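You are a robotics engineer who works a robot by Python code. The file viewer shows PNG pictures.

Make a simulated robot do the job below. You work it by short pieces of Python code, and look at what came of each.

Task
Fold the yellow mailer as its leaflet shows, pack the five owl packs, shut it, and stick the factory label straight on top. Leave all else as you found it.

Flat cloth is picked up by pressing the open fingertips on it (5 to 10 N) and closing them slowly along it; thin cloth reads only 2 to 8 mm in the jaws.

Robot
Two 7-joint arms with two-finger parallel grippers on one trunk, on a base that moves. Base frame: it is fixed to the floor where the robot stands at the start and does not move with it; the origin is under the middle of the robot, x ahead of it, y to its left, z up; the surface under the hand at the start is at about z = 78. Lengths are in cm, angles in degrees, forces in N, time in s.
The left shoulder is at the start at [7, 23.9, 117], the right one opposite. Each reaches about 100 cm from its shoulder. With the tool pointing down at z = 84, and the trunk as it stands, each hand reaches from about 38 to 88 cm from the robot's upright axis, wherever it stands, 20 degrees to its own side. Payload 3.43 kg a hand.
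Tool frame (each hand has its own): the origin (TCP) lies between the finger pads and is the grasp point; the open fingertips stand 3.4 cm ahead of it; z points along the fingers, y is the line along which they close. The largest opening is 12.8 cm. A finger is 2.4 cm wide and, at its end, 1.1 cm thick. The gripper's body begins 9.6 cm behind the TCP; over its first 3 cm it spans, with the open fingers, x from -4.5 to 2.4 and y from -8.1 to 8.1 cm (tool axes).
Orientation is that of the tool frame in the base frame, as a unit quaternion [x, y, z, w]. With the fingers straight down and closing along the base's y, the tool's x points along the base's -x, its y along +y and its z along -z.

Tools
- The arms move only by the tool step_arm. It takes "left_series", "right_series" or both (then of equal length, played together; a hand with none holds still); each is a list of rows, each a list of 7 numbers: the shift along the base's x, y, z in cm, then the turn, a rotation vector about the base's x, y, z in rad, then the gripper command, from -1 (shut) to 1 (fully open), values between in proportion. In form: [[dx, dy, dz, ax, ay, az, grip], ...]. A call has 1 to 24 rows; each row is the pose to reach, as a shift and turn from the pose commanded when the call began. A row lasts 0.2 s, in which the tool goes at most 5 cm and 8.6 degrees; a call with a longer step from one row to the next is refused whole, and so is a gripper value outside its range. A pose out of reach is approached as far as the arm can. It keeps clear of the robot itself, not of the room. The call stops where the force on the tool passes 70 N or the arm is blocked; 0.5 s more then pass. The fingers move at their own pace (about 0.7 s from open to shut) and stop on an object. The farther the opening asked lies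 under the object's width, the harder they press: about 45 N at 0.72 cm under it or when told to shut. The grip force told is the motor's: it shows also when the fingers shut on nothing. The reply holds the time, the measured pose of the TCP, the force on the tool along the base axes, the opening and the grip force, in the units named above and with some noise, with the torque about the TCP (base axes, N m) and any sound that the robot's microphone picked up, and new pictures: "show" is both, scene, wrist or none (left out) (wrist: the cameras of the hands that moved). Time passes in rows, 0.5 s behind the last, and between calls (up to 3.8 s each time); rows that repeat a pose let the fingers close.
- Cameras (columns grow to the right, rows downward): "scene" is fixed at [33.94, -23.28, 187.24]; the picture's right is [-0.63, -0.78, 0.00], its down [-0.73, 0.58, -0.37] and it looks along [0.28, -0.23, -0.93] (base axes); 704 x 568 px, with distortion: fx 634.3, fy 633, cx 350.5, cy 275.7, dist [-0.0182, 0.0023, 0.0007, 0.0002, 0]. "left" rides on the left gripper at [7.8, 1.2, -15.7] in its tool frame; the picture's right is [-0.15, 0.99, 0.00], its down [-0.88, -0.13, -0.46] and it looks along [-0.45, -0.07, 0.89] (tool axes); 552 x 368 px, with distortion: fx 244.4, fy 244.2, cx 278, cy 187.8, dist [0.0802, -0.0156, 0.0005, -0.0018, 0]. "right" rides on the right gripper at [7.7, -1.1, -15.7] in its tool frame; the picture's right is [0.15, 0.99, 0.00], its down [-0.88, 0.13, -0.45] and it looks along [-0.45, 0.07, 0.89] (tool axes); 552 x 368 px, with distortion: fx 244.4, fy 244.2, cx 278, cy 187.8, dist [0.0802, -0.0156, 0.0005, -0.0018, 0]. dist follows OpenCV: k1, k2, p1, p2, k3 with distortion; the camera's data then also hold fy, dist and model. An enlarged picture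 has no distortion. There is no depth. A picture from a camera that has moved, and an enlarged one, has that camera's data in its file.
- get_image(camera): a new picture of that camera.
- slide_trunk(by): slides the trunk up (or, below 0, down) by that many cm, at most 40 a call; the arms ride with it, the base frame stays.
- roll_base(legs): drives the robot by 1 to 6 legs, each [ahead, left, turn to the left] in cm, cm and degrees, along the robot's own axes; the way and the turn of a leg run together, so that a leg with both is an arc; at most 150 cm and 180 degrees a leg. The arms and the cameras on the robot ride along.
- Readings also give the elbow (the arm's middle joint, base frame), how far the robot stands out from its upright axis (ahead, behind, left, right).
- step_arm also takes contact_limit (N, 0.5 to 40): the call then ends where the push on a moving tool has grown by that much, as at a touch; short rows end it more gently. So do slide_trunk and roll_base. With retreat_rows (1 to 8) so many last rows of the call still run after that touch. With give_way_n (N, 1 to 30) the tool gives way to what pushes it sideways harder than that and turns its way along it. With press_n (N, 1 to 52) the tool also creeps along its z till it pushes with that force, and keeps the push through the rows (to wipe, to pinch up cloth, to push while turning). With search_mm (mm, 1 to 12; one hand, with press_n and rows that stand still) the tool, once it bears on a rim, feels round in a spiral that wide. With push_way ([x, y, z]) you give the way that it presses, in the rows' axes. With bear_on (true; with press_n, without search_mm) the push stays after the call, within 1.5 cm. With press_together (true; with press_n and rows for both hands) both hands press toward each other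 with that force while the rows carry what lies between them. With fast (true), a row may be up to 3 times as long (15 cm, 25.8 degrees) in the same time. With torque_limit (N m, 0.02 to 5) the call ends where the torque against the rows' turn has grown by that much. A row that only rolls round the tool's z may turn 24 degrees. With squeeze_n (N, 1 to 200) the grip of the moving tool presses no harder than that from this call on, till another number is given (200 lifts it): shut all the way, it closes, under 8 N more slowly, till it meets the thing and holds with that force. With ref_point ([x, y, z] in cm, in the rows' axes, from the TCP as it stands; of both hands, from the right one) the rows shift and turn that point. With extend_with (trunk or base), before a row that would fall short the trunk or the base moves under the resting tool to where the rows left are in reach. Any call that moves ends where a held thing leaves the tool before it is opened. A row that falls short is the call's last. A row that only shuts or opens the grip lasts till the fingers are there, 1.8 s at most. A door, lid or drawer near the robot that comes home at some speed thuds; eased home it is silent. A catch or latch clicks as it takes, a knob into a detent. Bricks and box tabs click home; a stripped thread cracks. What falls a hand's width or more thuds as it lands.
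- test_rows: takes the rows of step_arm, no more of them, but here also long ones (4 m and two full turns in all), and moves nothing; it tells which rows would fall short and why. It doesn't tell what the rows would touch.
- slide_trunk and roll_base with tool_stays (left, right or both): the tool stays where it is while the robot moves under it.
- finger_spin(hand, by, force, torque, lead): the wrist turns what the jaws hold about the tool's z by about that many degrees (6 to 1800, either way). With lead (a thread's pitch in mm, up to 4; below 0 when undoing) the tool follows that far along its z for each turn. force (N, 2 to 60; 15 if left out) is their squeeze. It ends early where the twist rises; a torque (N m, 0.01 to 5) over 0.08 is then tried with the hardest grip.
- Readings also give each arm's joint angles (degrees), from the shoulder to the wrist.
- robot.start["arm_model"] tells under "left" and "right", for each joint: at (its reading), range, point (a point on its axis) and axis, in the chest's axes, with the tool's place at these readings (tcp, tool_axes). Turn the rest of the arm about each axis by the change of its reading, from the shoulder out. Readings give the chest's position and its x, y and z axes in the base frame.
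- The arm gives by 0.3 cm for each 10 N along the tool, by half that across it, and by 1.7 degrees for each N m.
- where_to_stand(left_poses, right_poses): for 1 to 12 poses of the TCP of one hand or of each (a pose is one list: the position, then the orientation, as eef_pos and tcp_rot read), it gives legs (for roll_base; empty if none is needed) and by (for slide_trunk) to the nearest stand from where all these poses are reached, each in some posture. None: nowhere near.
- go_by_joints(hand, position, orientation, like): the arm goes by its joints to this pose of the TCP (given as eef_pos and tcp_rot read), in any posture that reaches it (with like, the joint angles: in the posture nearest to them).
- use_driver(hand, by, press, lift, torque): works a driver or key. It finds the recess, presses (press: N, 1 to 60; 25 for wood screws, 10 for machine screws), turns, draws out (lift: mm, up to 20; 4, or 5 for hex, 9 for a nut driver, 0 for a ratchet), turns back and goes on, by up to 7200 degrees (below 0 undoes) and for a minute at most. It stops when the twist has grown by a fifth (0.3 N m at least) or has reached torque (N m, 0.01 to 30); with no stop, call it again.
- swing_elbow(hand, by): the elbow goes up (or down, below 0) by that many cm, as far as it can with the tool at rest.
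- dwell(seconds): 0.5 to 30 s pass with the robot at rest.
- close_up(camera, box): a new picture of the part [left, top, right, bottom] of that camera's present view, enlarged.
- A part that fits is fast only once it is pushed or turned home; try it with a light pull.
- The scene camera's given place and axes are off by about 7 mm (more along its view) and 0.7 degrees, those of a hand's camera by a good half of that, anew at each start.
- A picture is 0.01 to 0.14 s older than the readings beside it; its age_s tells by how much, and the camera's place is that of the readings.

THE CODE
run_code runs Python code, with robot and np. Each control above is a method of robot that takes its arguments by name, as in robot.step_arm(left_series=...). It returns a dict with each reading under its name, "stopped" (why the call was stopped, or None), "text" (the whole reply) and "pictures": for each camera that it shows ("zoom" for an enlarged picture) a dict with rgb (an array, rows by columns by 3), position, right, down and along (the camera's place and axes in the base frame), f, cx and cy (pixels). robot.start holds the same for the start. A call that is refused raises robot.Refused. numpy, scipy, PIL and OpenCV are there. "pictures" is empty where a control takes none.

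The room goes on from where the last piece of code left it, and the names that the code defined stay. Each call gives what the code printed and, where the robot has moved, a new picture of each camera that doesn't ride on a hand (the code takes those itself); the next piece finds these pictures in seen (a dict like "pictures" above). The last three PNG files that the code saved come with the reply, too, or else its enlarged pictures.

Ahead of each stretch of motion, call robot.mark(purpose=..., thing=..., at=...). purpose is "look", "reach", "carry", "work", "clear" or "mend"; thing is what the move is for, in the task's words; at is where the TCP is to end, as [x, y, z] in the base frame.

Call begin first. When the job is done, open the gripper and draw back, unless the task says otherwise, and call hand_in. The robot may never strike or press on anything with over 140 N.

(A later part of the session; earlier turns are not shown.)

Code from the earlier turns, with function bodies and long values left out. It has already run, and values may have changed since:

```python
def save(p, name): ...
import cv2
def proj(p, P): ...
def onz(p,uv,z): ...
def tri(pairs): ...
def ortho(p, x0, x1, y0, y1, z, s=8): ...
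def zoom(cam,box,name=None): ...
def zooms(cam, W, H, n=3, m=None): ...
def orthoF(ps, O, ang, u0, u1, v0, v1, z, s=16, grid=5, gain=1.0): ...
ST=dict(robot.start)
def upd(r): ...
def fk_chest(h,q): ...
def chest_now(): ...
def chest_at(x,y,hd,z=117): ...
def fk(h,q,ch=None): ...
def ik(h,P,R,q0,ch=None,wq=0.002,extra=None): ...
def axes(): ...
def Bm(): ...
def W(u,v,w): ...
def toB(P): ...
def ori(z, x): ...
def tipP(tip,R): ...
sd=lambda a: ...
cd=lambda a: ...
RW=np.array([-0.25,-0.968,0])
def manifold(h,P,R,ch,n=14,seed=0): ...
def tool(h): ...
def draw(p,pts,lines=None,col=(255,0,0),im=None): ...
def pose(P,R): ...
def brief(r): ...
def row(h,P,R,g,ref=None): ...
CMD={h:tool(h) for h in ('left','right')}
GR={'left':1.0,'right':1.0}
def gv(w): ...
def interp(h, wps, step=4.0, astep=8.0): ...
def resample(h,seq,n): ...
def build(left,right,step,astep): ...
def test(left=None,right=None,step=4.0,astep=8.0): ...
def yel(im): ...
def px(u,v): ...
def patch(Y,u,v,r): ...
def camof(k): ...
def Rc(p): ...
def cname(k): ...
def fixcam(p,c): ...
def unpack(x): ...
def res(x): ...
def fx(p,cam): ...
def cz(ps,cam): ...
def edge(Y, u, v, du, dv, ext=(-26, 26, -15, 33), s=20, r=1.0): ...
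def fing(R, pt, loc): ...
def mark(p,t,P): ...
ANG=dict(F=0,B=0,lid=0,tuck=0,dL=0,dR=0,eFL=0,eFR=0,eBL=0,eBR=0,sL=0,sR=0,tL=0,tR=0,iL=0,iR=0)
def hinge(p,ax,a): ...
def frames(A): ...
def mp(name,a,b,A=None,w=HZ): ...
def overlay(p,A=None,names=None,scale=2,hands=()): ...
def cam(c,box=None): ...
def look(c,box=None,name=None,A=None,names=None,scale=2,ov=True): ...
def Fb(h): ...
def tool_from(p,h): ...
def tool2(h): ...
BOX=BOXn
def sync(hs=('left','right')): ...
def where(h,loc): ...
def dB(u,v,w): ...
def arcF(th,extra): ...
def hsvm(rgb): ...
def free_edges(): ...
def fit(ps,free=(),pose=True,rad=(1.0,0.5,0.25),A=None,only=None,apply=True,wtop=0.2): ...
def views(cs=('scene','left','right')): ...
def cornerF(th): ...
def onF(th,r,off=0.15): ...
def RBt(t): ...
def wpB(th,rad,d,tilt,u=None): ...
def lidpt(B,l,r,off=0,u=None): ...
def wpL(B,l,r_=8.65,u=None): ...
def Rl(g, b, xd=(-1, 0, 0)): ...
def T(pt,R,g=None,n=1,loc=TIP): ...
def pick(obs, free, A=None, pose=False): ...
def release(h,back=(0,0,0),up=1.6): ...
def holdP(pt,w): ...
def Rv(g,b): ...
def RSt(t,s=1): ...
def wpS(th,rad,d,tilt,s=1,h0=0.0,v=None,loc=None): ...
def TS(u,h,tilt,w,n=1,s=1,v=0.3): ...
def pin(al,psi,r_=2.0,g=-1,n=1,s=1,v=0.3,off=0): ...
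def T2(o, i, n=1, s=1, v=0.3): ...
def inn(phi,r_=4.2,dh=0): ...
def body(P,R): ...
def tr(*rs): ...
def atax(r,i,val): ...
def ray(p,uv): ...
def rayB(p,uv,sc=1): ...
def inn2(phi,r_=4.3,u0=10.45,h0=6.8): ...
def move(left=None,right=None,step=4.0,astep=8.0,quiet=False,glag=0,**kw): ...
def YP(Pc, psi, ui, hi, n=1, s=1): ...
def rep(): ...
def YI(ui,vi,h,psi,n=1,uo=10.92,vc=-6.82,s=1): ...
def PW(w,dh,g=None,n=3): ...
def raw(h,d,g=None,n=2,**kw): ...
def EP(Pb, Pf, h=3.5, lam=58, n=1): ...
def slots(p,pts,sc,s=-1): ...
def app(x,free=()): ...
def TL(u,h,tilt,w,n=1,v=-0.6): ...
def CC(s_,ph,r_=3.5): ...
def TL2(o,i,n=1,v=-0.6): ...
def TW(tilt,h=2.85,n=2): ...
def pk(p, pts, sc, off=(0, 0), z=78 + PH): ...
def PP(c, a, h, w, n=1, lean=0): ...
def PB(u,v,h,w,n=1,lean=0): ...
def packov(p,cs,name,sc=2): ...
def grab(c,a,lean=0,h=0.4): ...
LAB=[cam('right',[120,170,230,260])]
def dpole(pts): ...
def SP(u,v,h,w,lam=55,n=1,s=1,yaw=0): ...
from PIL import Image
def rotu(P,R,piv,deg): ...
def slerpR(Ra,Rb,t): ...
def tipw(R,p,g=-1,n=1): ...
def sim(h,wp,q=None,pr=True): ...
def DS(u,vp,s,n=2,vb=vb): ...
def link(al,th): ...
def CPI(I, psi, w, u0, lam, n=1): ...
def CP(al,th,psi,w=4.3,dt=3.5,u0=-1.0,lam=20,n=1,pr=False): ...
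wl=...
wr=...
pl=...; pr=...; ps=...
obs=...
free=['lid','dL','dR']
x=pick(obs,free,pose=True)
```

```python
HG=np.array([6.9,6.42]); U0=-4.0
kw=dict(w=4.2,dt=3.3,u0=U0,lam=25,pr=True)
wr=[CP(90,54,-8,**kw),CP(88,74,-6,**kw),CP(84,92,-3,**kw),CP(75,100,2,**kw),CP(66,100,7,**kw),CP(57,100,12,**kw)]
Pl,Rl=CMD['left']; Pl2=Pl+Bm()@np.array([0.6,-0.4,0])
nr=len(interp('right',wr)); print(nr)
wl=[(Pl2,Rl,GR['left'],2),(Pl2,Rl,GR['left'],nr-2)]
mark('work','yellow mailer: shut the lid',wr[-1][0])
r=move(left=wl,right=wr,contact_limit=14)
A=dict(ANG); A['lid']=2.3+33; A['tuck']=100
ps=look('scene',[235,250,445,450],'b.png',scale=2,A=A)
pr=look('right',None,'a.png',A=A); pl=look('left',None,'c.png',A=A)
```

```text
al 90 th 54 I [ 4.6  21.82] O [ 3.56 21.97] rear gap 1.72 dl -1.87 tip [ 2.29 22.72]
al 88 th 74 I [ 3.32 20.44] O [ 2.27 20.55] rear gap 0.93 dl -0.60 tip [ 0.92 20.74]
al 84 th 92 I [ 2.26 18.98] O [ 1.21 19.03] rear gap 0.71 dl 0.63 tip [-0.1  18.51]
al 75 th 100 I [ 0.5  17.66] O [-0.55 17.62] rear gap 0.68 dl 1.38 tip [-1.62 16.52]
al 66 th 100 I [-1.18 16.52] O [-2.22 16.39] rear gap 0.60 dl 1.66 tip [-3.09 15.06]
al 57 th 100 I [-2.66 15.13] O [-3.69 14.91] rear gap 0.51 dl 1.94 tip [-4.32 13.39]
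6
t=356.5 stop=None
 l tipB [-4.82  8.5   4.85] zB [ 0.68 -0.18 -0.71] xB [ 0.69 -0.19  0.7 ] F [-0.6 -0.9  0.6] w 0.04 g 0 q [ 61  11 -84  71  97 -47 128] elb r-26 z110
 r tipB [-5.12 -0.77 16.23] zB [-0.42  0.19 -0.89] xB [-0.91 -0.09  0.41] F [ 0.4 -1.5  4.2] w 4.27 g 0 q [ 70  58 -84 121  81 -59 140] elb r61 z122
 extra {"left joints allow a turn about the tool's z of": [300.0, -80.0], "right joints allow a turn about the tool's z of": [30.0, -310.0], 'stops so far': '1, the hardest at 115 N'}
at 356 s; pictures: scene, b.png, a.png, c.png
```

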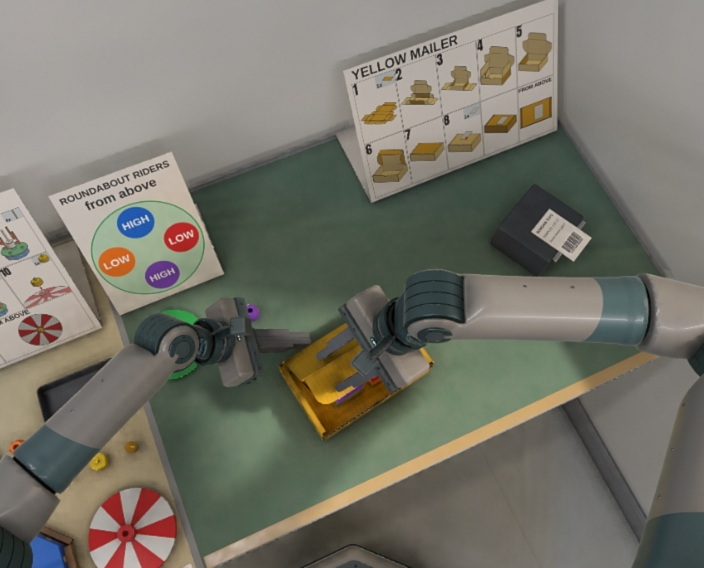

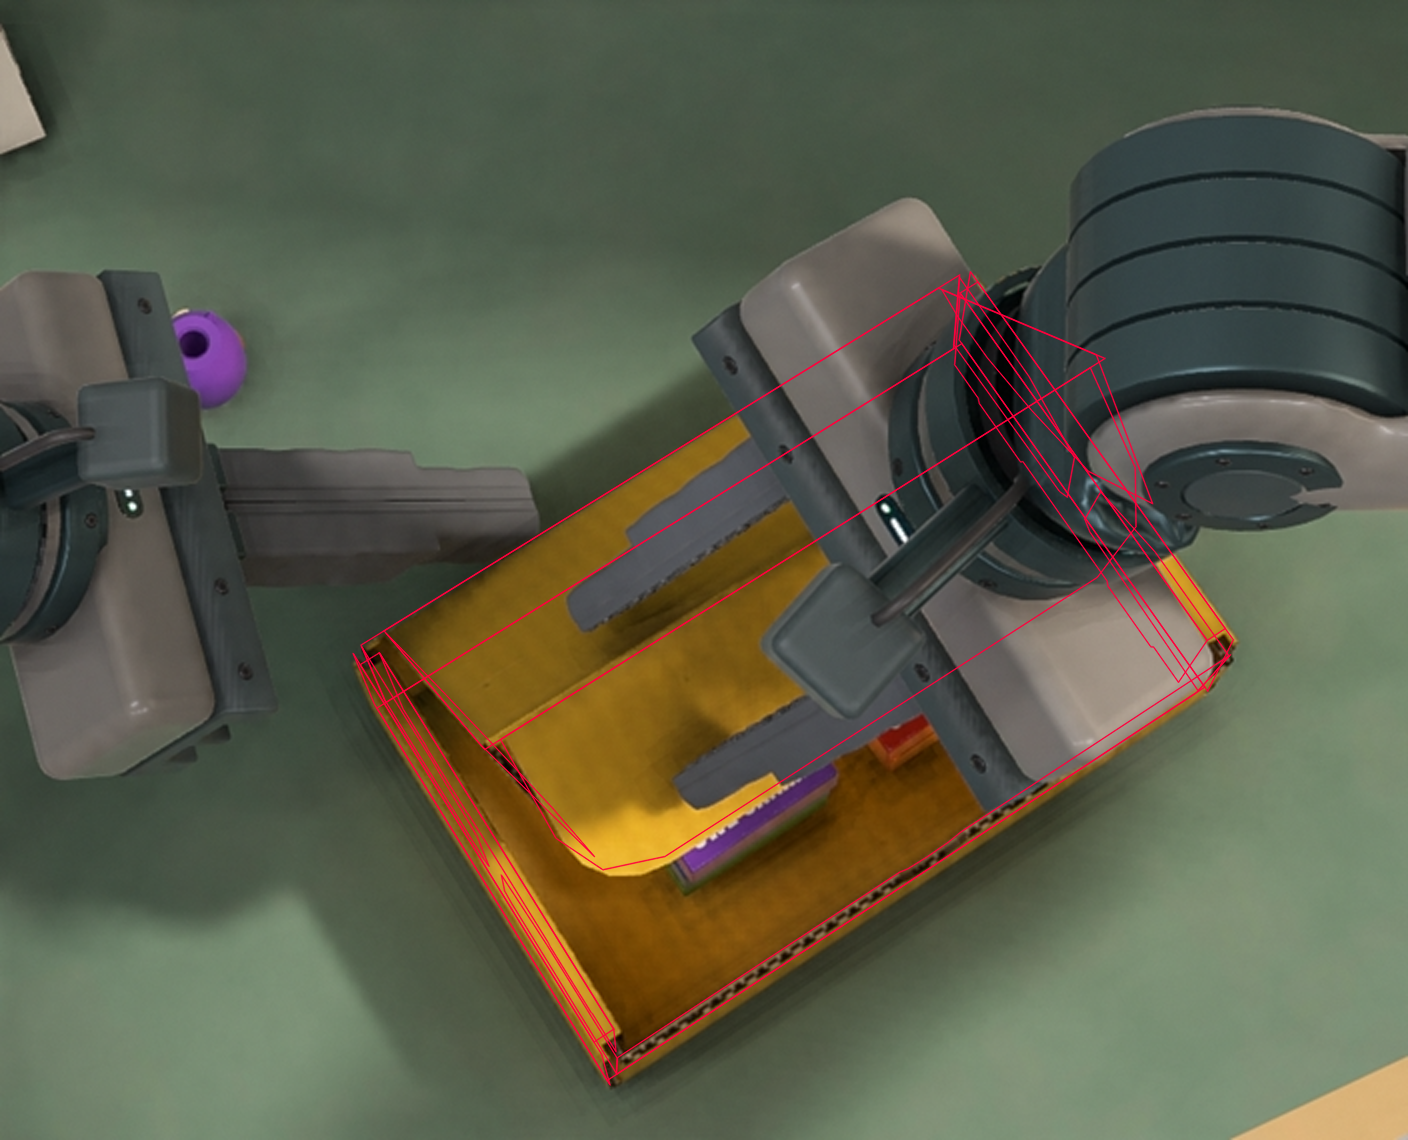

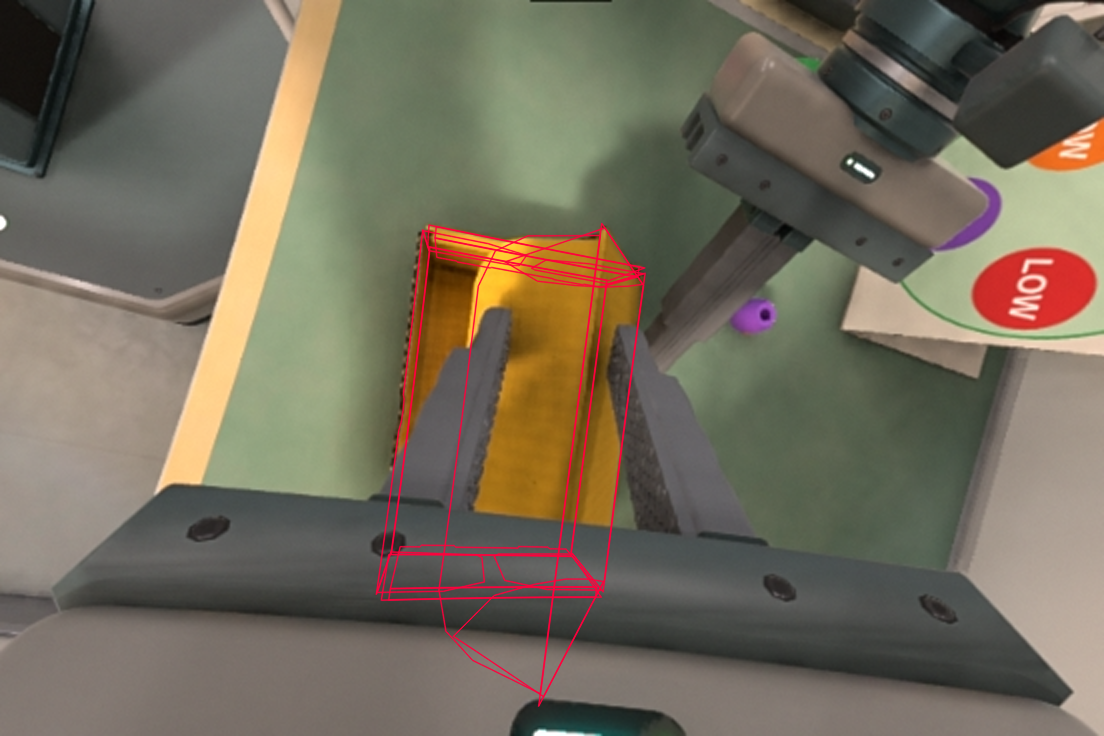

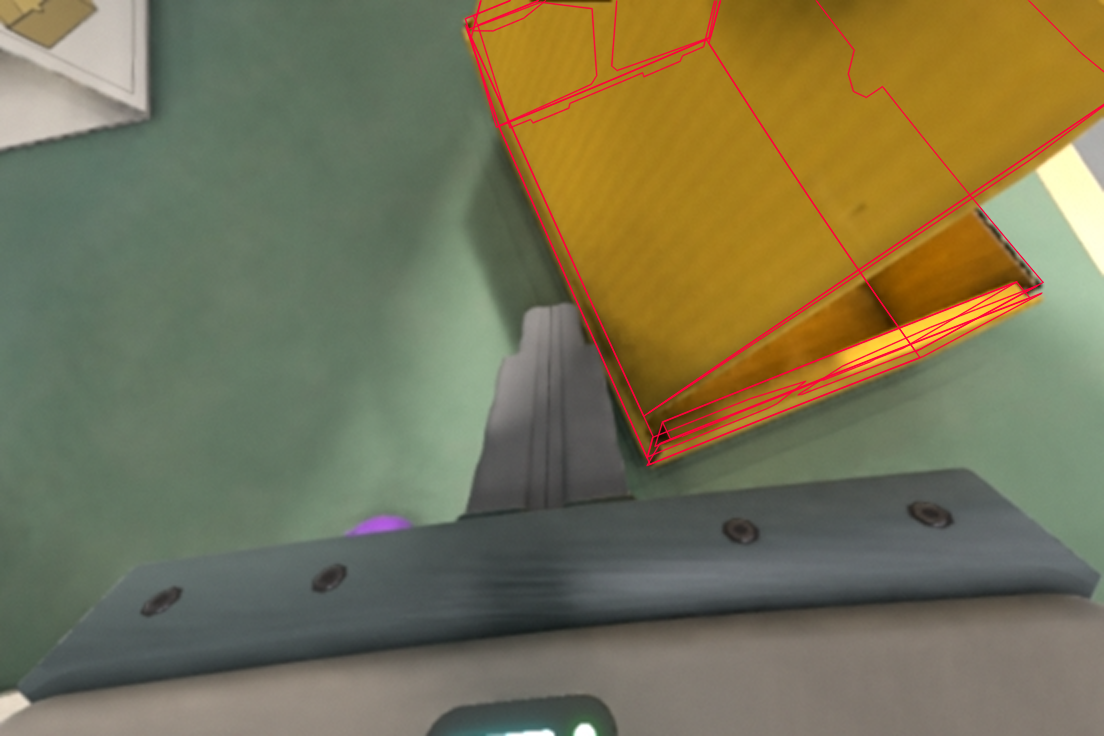

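```python
LS=look('scene',[485,170,605,290],'lab.png',ov=False,scale=1)
wr=[CP(47,102,18,**kw),CP(38,104,23,**kw),CP(30,106,28,**kw)]
mark('work','yellow mailer: shut the lid',wr[-1][0])
r=move(right=wr,contact_limit=10)
A=dict(ANG); A['lid']=2.3+60; A['tuck']=104
ps=look('scene',[235,270,445,470],'b.png',scale=2,ov=False)
pr=look('right',None,'a.png',A=A,names=['F','lid','tuck','sL']); pl=look('left',None,'c.png',A=A,names=['F','lid','tuck','B'])
```

```text
al 47 th 102 I [-3.94 13.27] O [-4.94 12.94] rear gap 0.41 dl 2.32 tip [-5.2  11.22]
al 38 th 104 I [-4.77 11.44] O [-5.74 11.02] rear gap 0.30 dl 2.70 tip [-5.62  9.19]
al 30 th 106 I [-5.25  9.73] O [-6.18  9.23] rear gap 0.21 dl 3.00 tip [-5.69  7.36]
t=359.9 stop=None
 l tipB [-4.79  8.61  5.06] zB [ 0.68 -0.18 -0.71] xB [ 0.69 -0.19  0.7 ] F [-0.7  2.6 -0.4] w 0.04 g 0 q [ 61  11 -84  71  97 -47 128] elb r-26 z110
 r tipB [-5.2  -3.8  11.28] zB [-0.42  0.42 -0.8 ] xB [-0.91 -0.2   0.37] F [ 0.3 -3.7  3.1] w 4.13 g 2 q [ 57  64 -86 131  49 -45 149] elb r64 z119
 extra {"right joints allow a turn about the tool's z of": [30.0, -360.0], 'stops so far': '1, the hardest at 115 N'}
at 360 s; pictures: scene, b.png, a.png, c.png
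```

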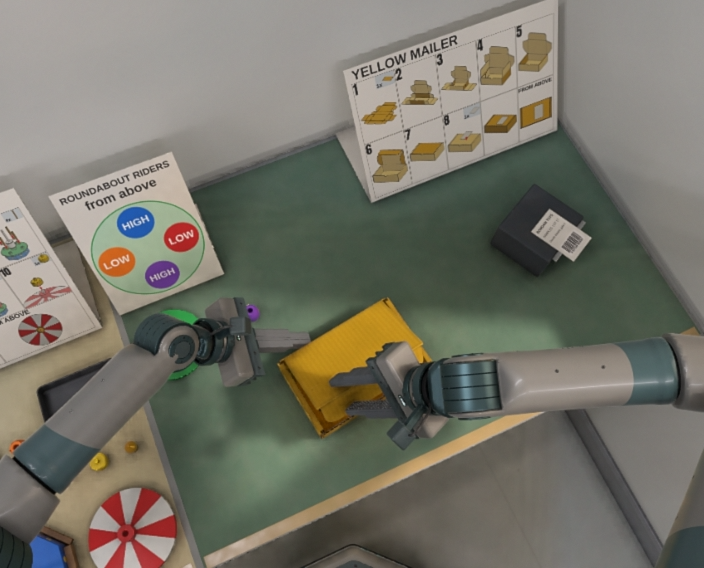

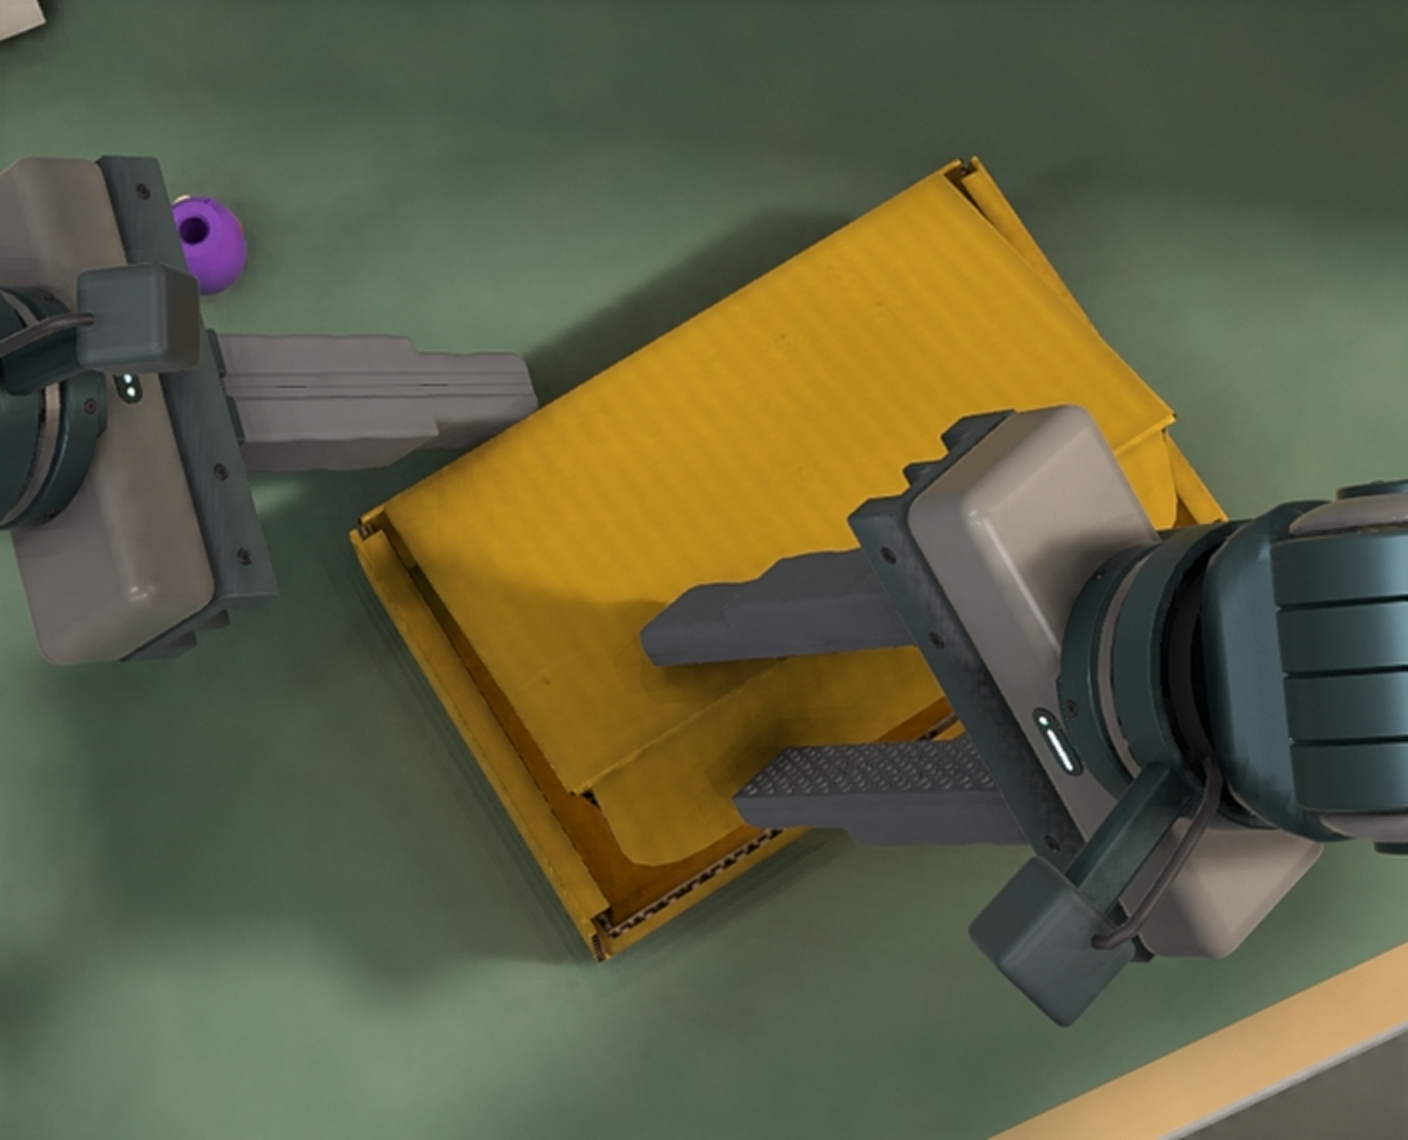

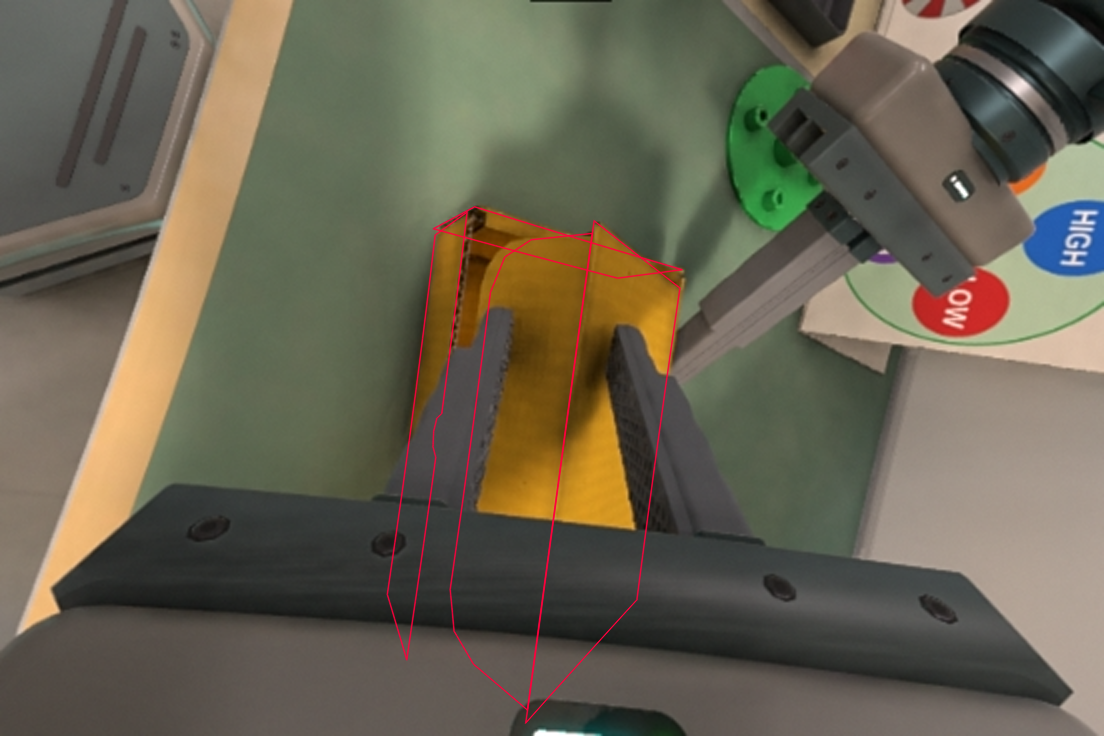

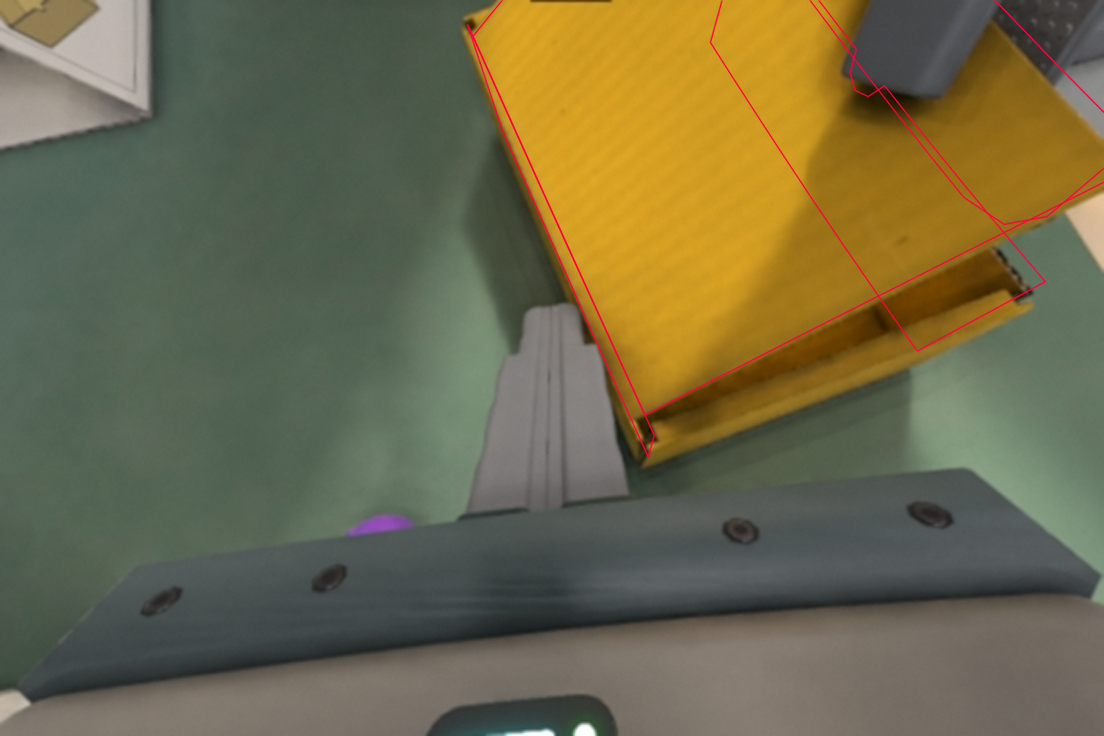

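```python
def LP(al,psi,dl=3.0,w=4.2,n=1,u0=U0,lam=25):
    C,el,nl,et,nt=link(al,90); L=C-dl*el+0.14*nl; I=L+w*np.array([-cd(psi),-sd(psi)]); print(al,'L',L.round(2),'I',I.round(2)); return CPI(I,psi,w,u0,lam,n)
wr=[CP(24,106,31,**kw),CP(19.5,105,32,**kw),LP(14.5,23,3.1),LP(9.5,14,3.1),LP(4.5,5,3.1),LP(-1.5,-3,3.1)]
mark('work','yellow mailer: press the lid shut',wr[-1][0])
r=move(right=wr,contact_limit=9)
print(r['text'][:600])
A=dict(ANG); A['lid']=2.3+90; A['tuck']=92
ps=look('scene',[235,270,445,470],'b.png',scale=2,ov=False)
pr=look('right',None,'a.png',ov=False); pl=look('left',None,'c.png',ov=False)
```

```text
al 24 th 106 I [-5.53  8.44] O [-6.43  7.9 ] rear gap 0.09 dl 3.18 tip [-5.72  6.04]
al 19.5 th 105 I [-5.71  7.46] O [-6.6   6.91] rear gap -0.08 dl 3.33 tip [-5.75  5.06]
14.5 L [-2.6   9.02] I [-6.47  7.38]
9.5 L [-2.79  8.18] I [-6.87  7.17]
4.5 L [-2.91  7.33] I [-7.09  6.97]
-1.5 L [-2.95  6.3 ] I [-7.14  6.52]
t=363.1 stop=None
 l tipB [-4.74  8.6   5.06] zB [ 0.68 -0.18 -0.71] xB [ 0.69 -0.19  0.7 ] F [0.  0.5 0.5] w 0.04 g 0 q [ 61  11 -84  71  97 -47 128] elb r-26 z110
 r tipB [-5.14 -5.05  7.05] zB [-0.42 -0.04 -0.91] xB [-0.91  0.02  0.42] F [-0.1  0.5  2.1] w 4.13 g 0 q [ 66  54 -90 112  88 -60 135] elb r59 z118
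 extra {"right joints allow a turn about the tool's z of": [30.0, -300.0], 'stops so far': '1, the hardest at 115 N'}
clock: 363.1
left_eef_pos: [62.6, -34.82, 85.49]
left_tcp_rot: [-0.524, 0.764, -0.216, -0.31]
left_contact_force: [0.5, -0.1, 0.5]
left_moment: [-0.03, 0.02, 0.03]
left_gripper_width: 0.04
left_grip_force: 0.1
left_joint angles: [60.9, 11.3, -84.4, 70.8, 96.6, -46.8, 128.3]
left_elbow: [56.99, 11.89, 109.73]
right_eef_pos: [48.23, -36.64, 88.13]
right_tcp_rot: [0.73, 0.648, 0.144, -0.162]
right_contact_force: [0.5, 0.0, 2.1]
right_moment: [0.03, -0.04, 0.03]
right_gripper_width: 4.13
right_grip_force: 0.1
right_joint angles: [65.5, 53.9, -90.3, 112.2, 88.4, -60.2, 134.9]
right_elbow: [22.83, -
at 363 s; pictures: scene, b.png, a.png, c.png
```

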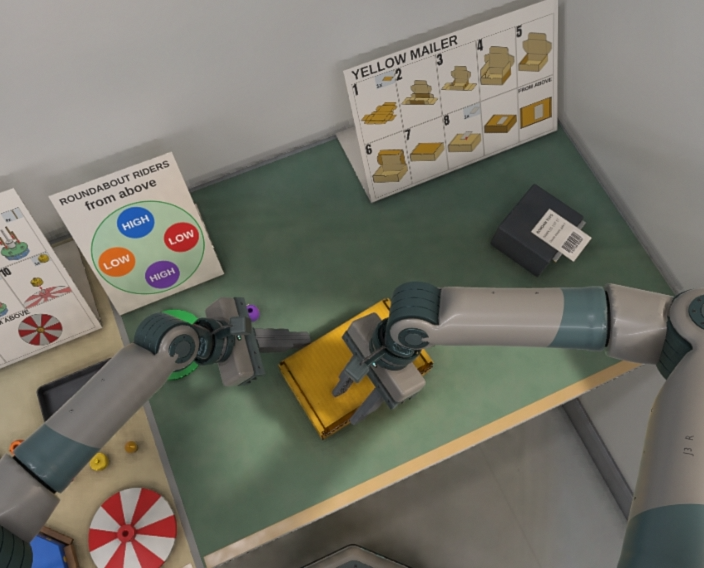

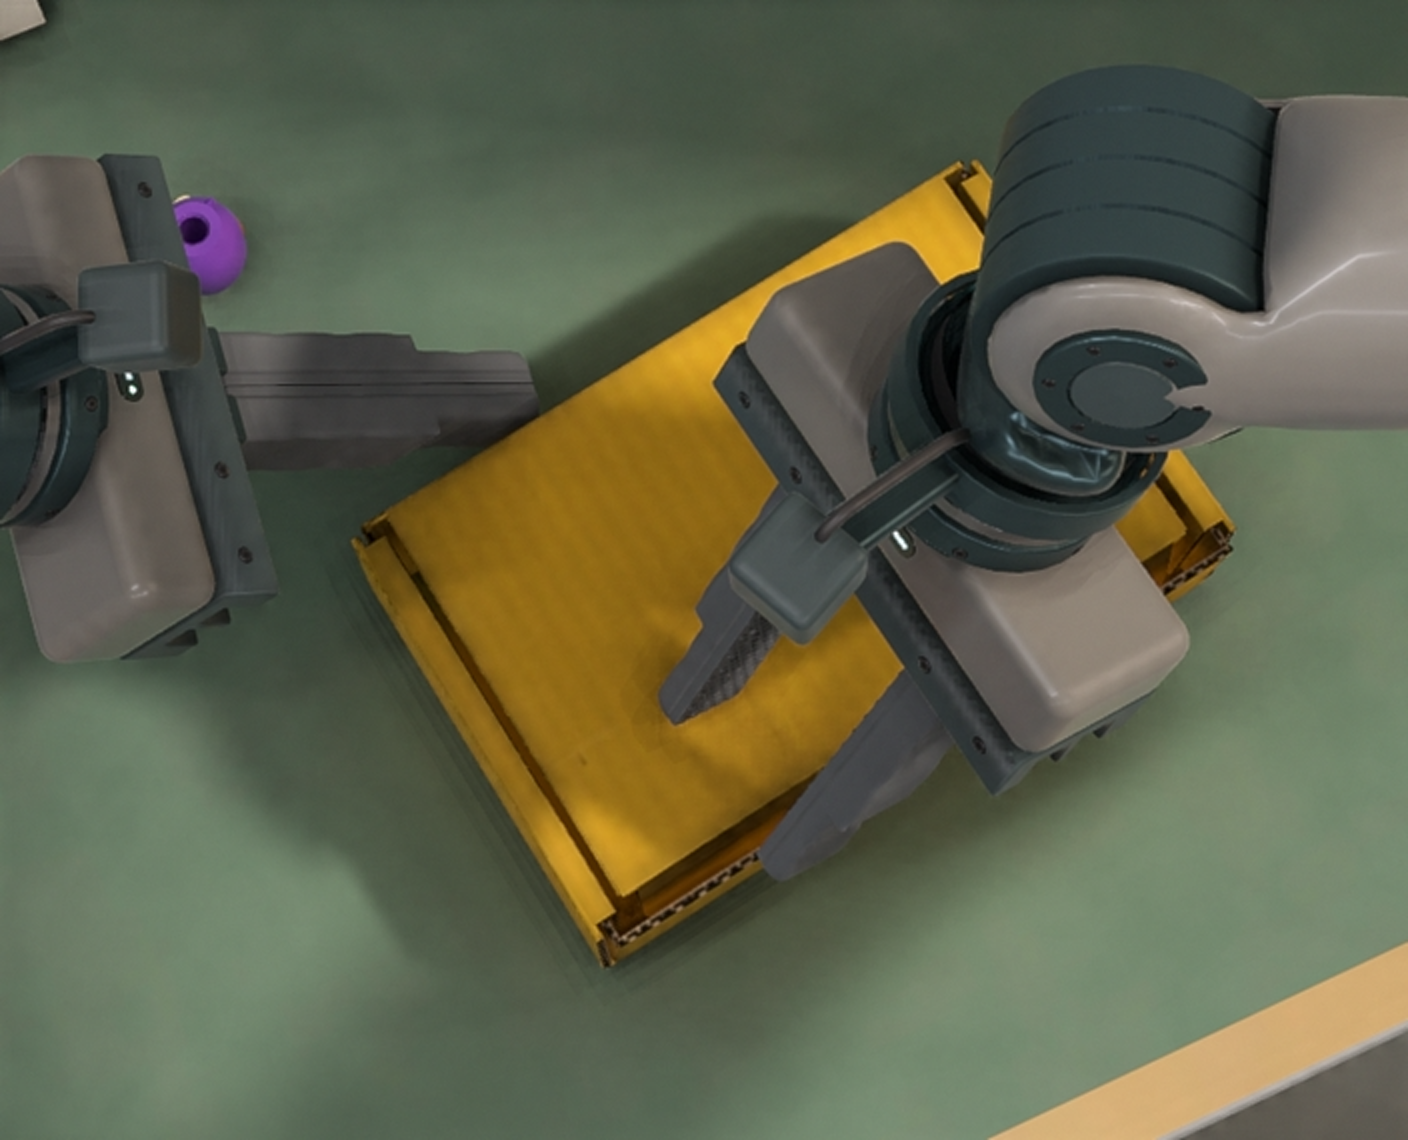

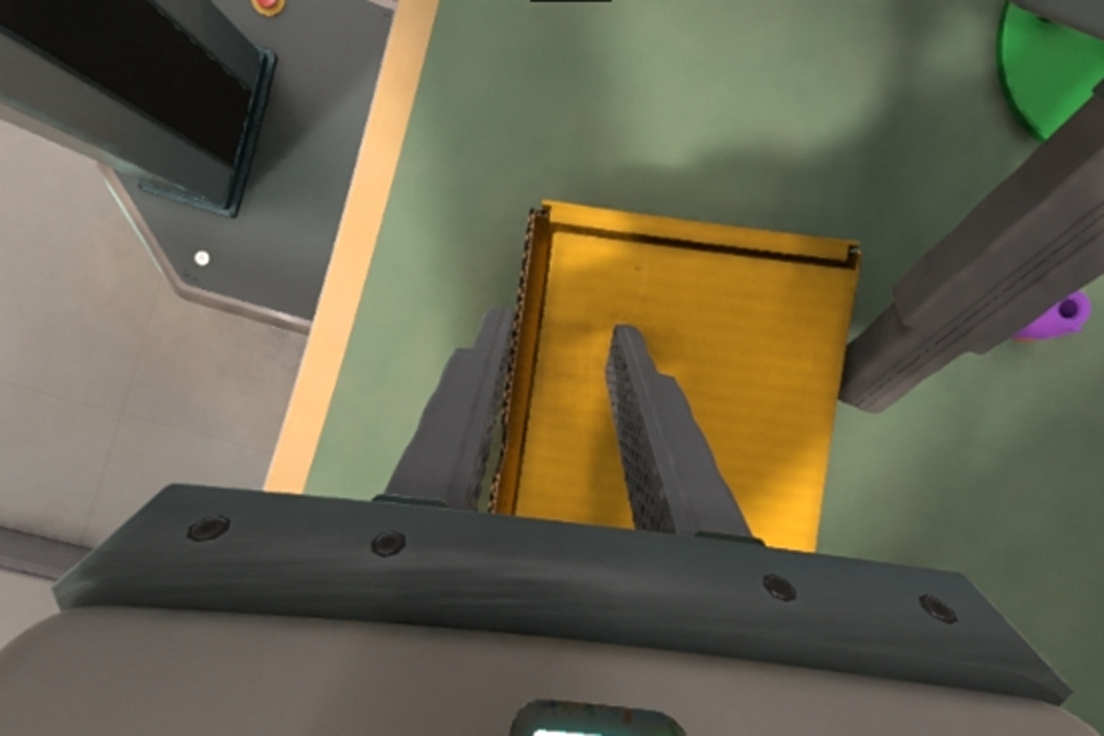

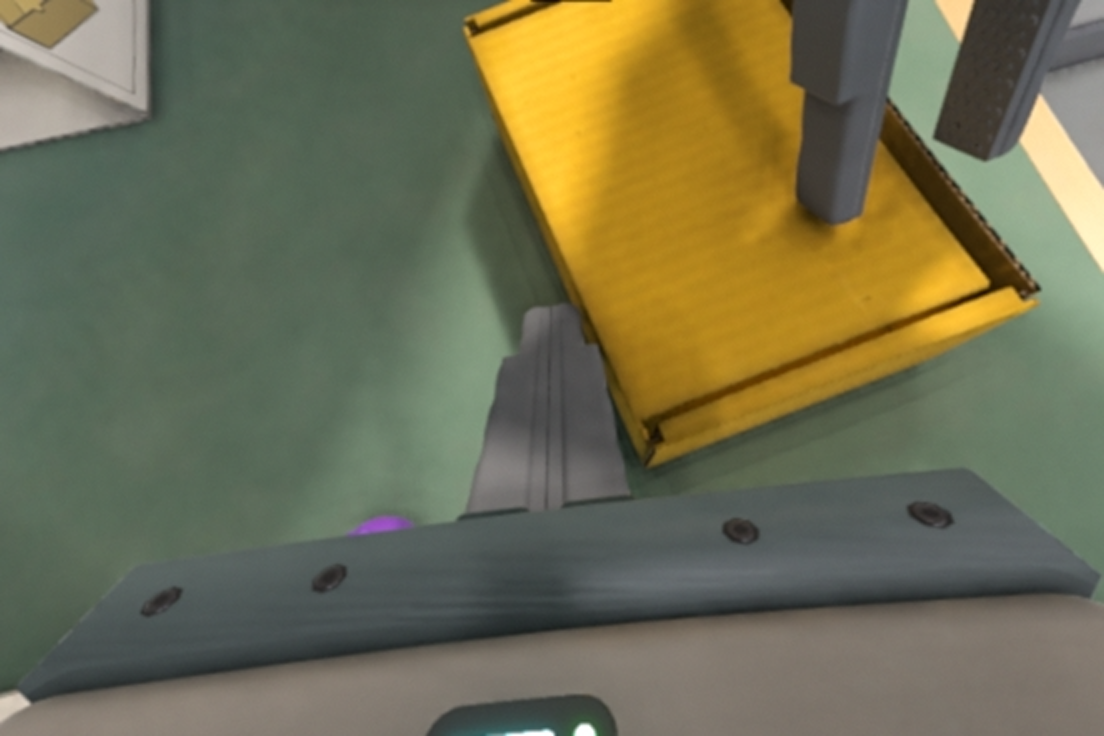

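```python
print({k:v for k,v in r.items() if 'sound' in k.lower() or 'heard' in k.lower()}, [l for l in r['text'].split('\n')][16:])
LS=look('scene',[485,170,605,290],'lab.png',ov=False,scale=2)
Image.fromarray(cv2.resize(np.asarray(LAB[0]['rgb']).astype(np.uint8),None,fx=2,fy=2,interpolation=cv2.INTER_CUBIC)).save('lab0.png')
print(len(LAB), LAB[0]['position'], LS['position'])
```

```text
{} ['right_elbow: [22.83, -67.13, 118.28]', "right joints allow a turn about the tool's z of: [30.0, -300.0]", 'trunk travel left (down, up): [-78.1, 15.9]', 'robot x, y, heading: [6.67, -4.37, -15.4]', 'stands out: [69.9, 29.9, 36.6, 64.0]', 'chest position: [7.07, -4.76, 130.06]', 'chest axes: [[0.9648, -0.263, -0.0039], [0.263, 0.9648, 0.0013], [0.0035, -0.0022, 1.0]]', 'stops so far: 1, the hardest at 115 N']
1 [ 33.583 -72.653 106.178] [ 33.402 -23.595 187.015]
at 363 s; pictures: lab.png, lab0.png
```

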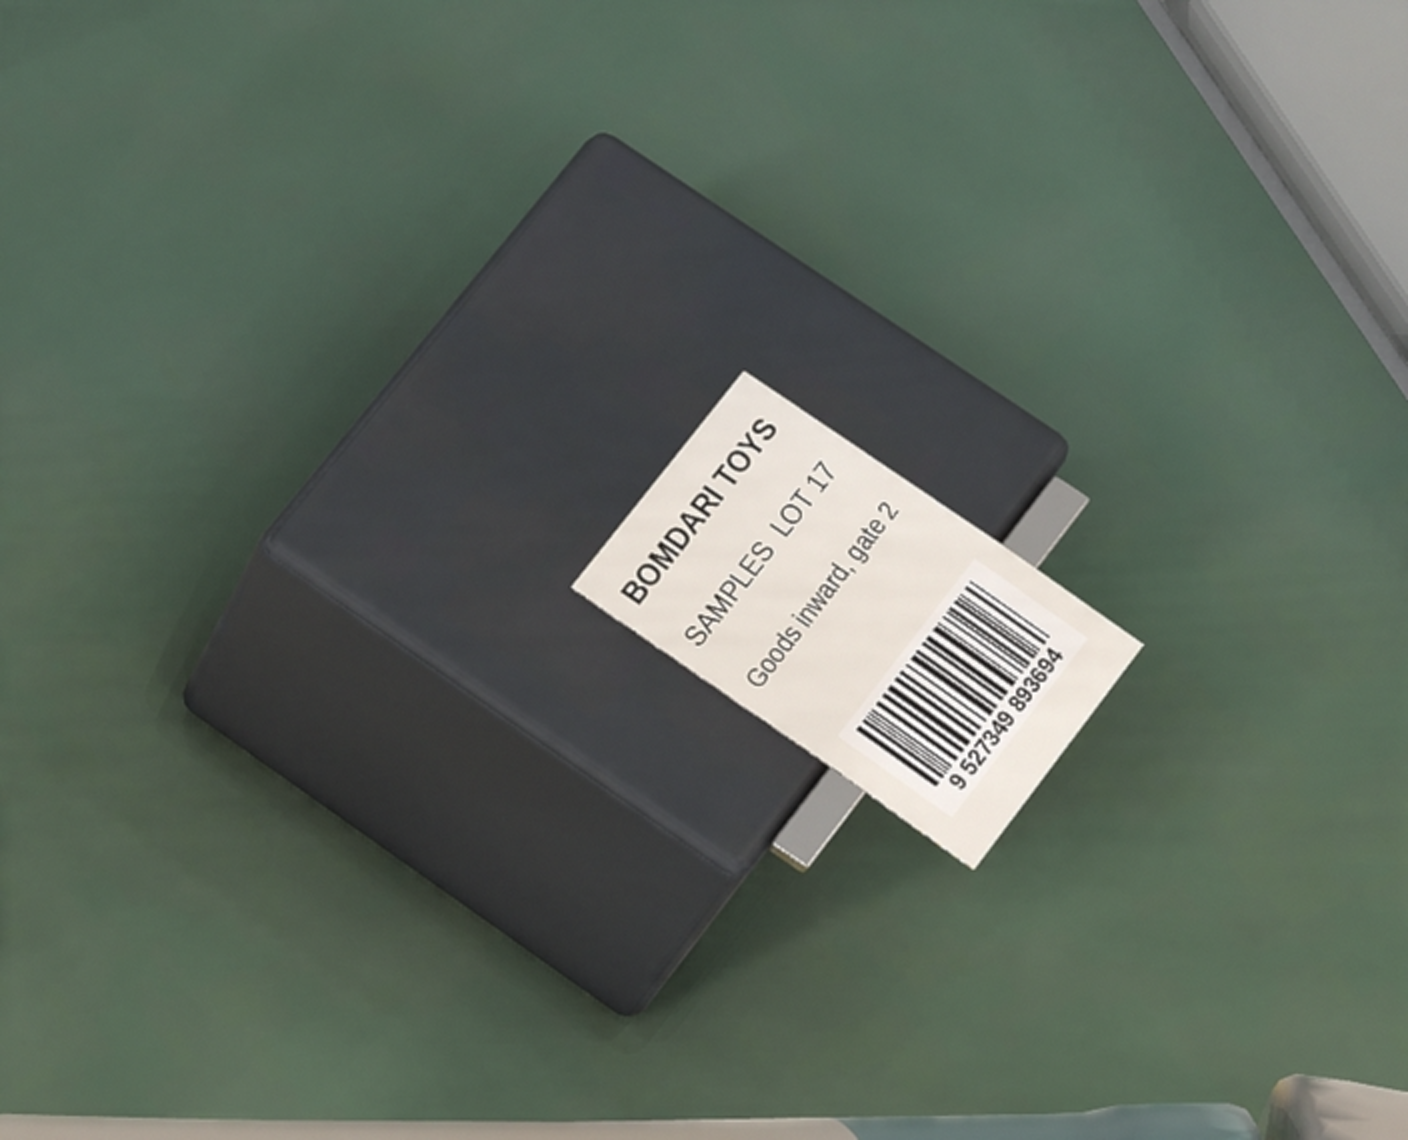

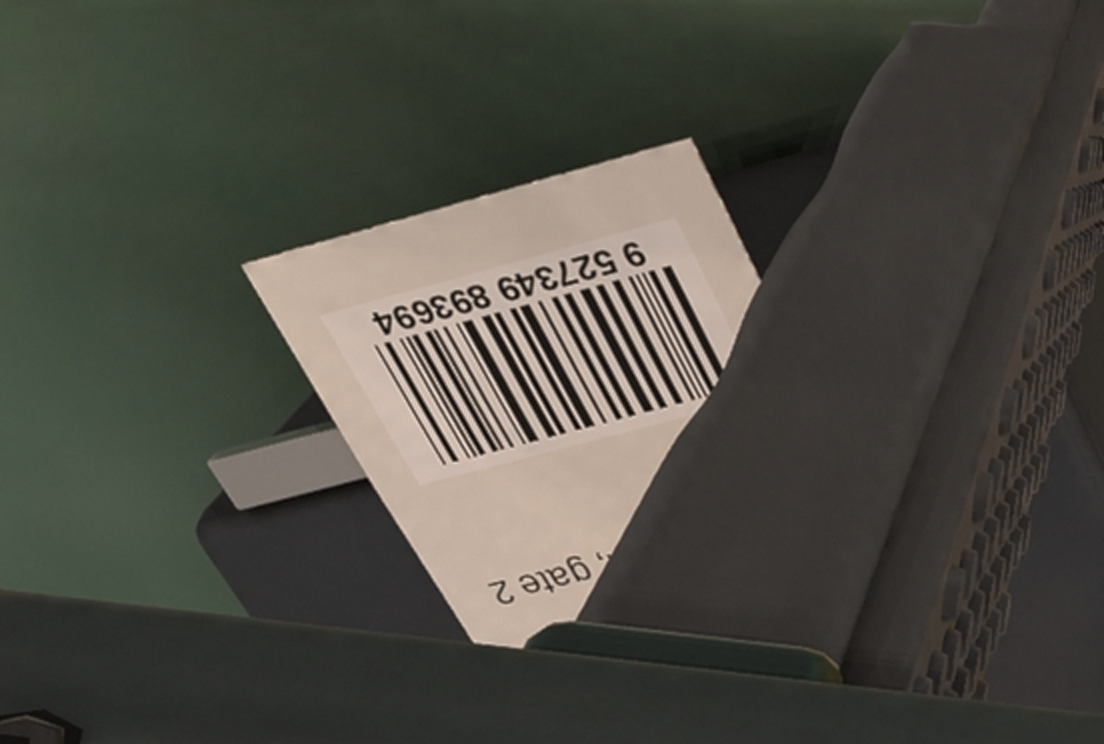

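```python
def wB(X): return W(*X)
NR,e1=tr(rayB(LS,(1145,644),2),rayB(LAB[0],(243,265),2)); NL,e2=tr(rayB(LS,(974,869),2),rayB(LAB[0],(692,138),2)); LPc,e3=tr(rayB(LS,(1089,498),2),rayB(LAB[0],(208,463),2))
print(NR,e1,NL,e2,LPc,e3)
hL=(NR[2]+NL[2])/2
C4={k:atax(rayB(LS,uv,2),2,hL) for k,uv in dict(NR=(1145,644),NL=(974,869),FR=(744,371),FL=(571,587),lipL=(807,866),lipR=(1089,498),bodyL=(745,875),bodyR=(1070,450),bodyFL=(262,545),bodyFR=(603,131)).items()}
for k,v in C4.items(): print(k,v,wB(v).round(2), round(wB(v)@RW,1))
print(np.linalg.norm(C4['NR']-C4['NL']),np.linalg.norm(C4['FR']-C4['FL']),np.linalg.norm(C4['NR']-C4['FR']),np.linalg.norm(C4['NL']-C4['FL']))
d=(C4['FR']+C4['FL']-C4['NR']-C4['NL']); print('axis ang from v',np.degrees(np.arctan2(-d[0],d[1])))
print('foot',atax(rayB(LS,(628,1017),2),2,0),atax(rayB(LS,(183,700),2),2,0))
s0=cam('scene')
for uv in [(450,443),(600,373),(250,545)]: print('table edge',atax(rayB(s0,uv),2,0))
print(RW, BOX)
```

```text
[47.28 -4.02  8.07] [0.08, 0.08] [41.88 -5.65  7.72] [0.17, 0.17] [48.56 -1.08  7.85] [0.08, 0.08]
NR [47.29 -3.98  7.89] [ 43.73 -87.45  85.89] 73.7
NL [41.6  -5.75  7.89] [ 42.57 -81.6   85.89] 68.3
FR [44.7   4.56  7.9 ] [ 52.5  -85.78  85.9 ] 69.9
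FL [39.02  2.79  7.9 ] [ 51.34 -79.95  85.9 ] 64.6
lipL [39.05 -4.03  7.89] [ 44.55 -79.25  85.89] 65.6
lipR [48.43 -1.08  7.89] [ 46.49 -88.89  85.89] 74.4
bodyL [37.97 -3.55  7.89] [ 45.15 -78.23  85.89] 64.4
bodyR [48.8  -0.11  7.89] [ 47.42 -89.36  85.89] 74.6
bodyFL [34.69  6.64  7.89] [ 55.63 -76.05  85.89] 59.7
bodyFR [45.78 10.11  7.89] [ 57.9  -87.44  85.89] 70.2
5.958942859266228 5.949394927217389 8.924113401341332 8.921216284789871
axis ang from v 16.84070741375265
foot [38.23 -3.29  0.  ] [35.1   6.92  0.  ]
table edge [  6.76 -18.72   0.  ]
table edge [ 35.94 -23.43   0.  ]
table edge [-29.24 -14.22   0.  ]
[-0.25  -0.968  0.   ] {'O': array([ 52.704, -40.849,  78.   ]), 'ang': np.float64(-6.090365909522102)}
at 363 s; pictures: none, as the robot has not moved
```

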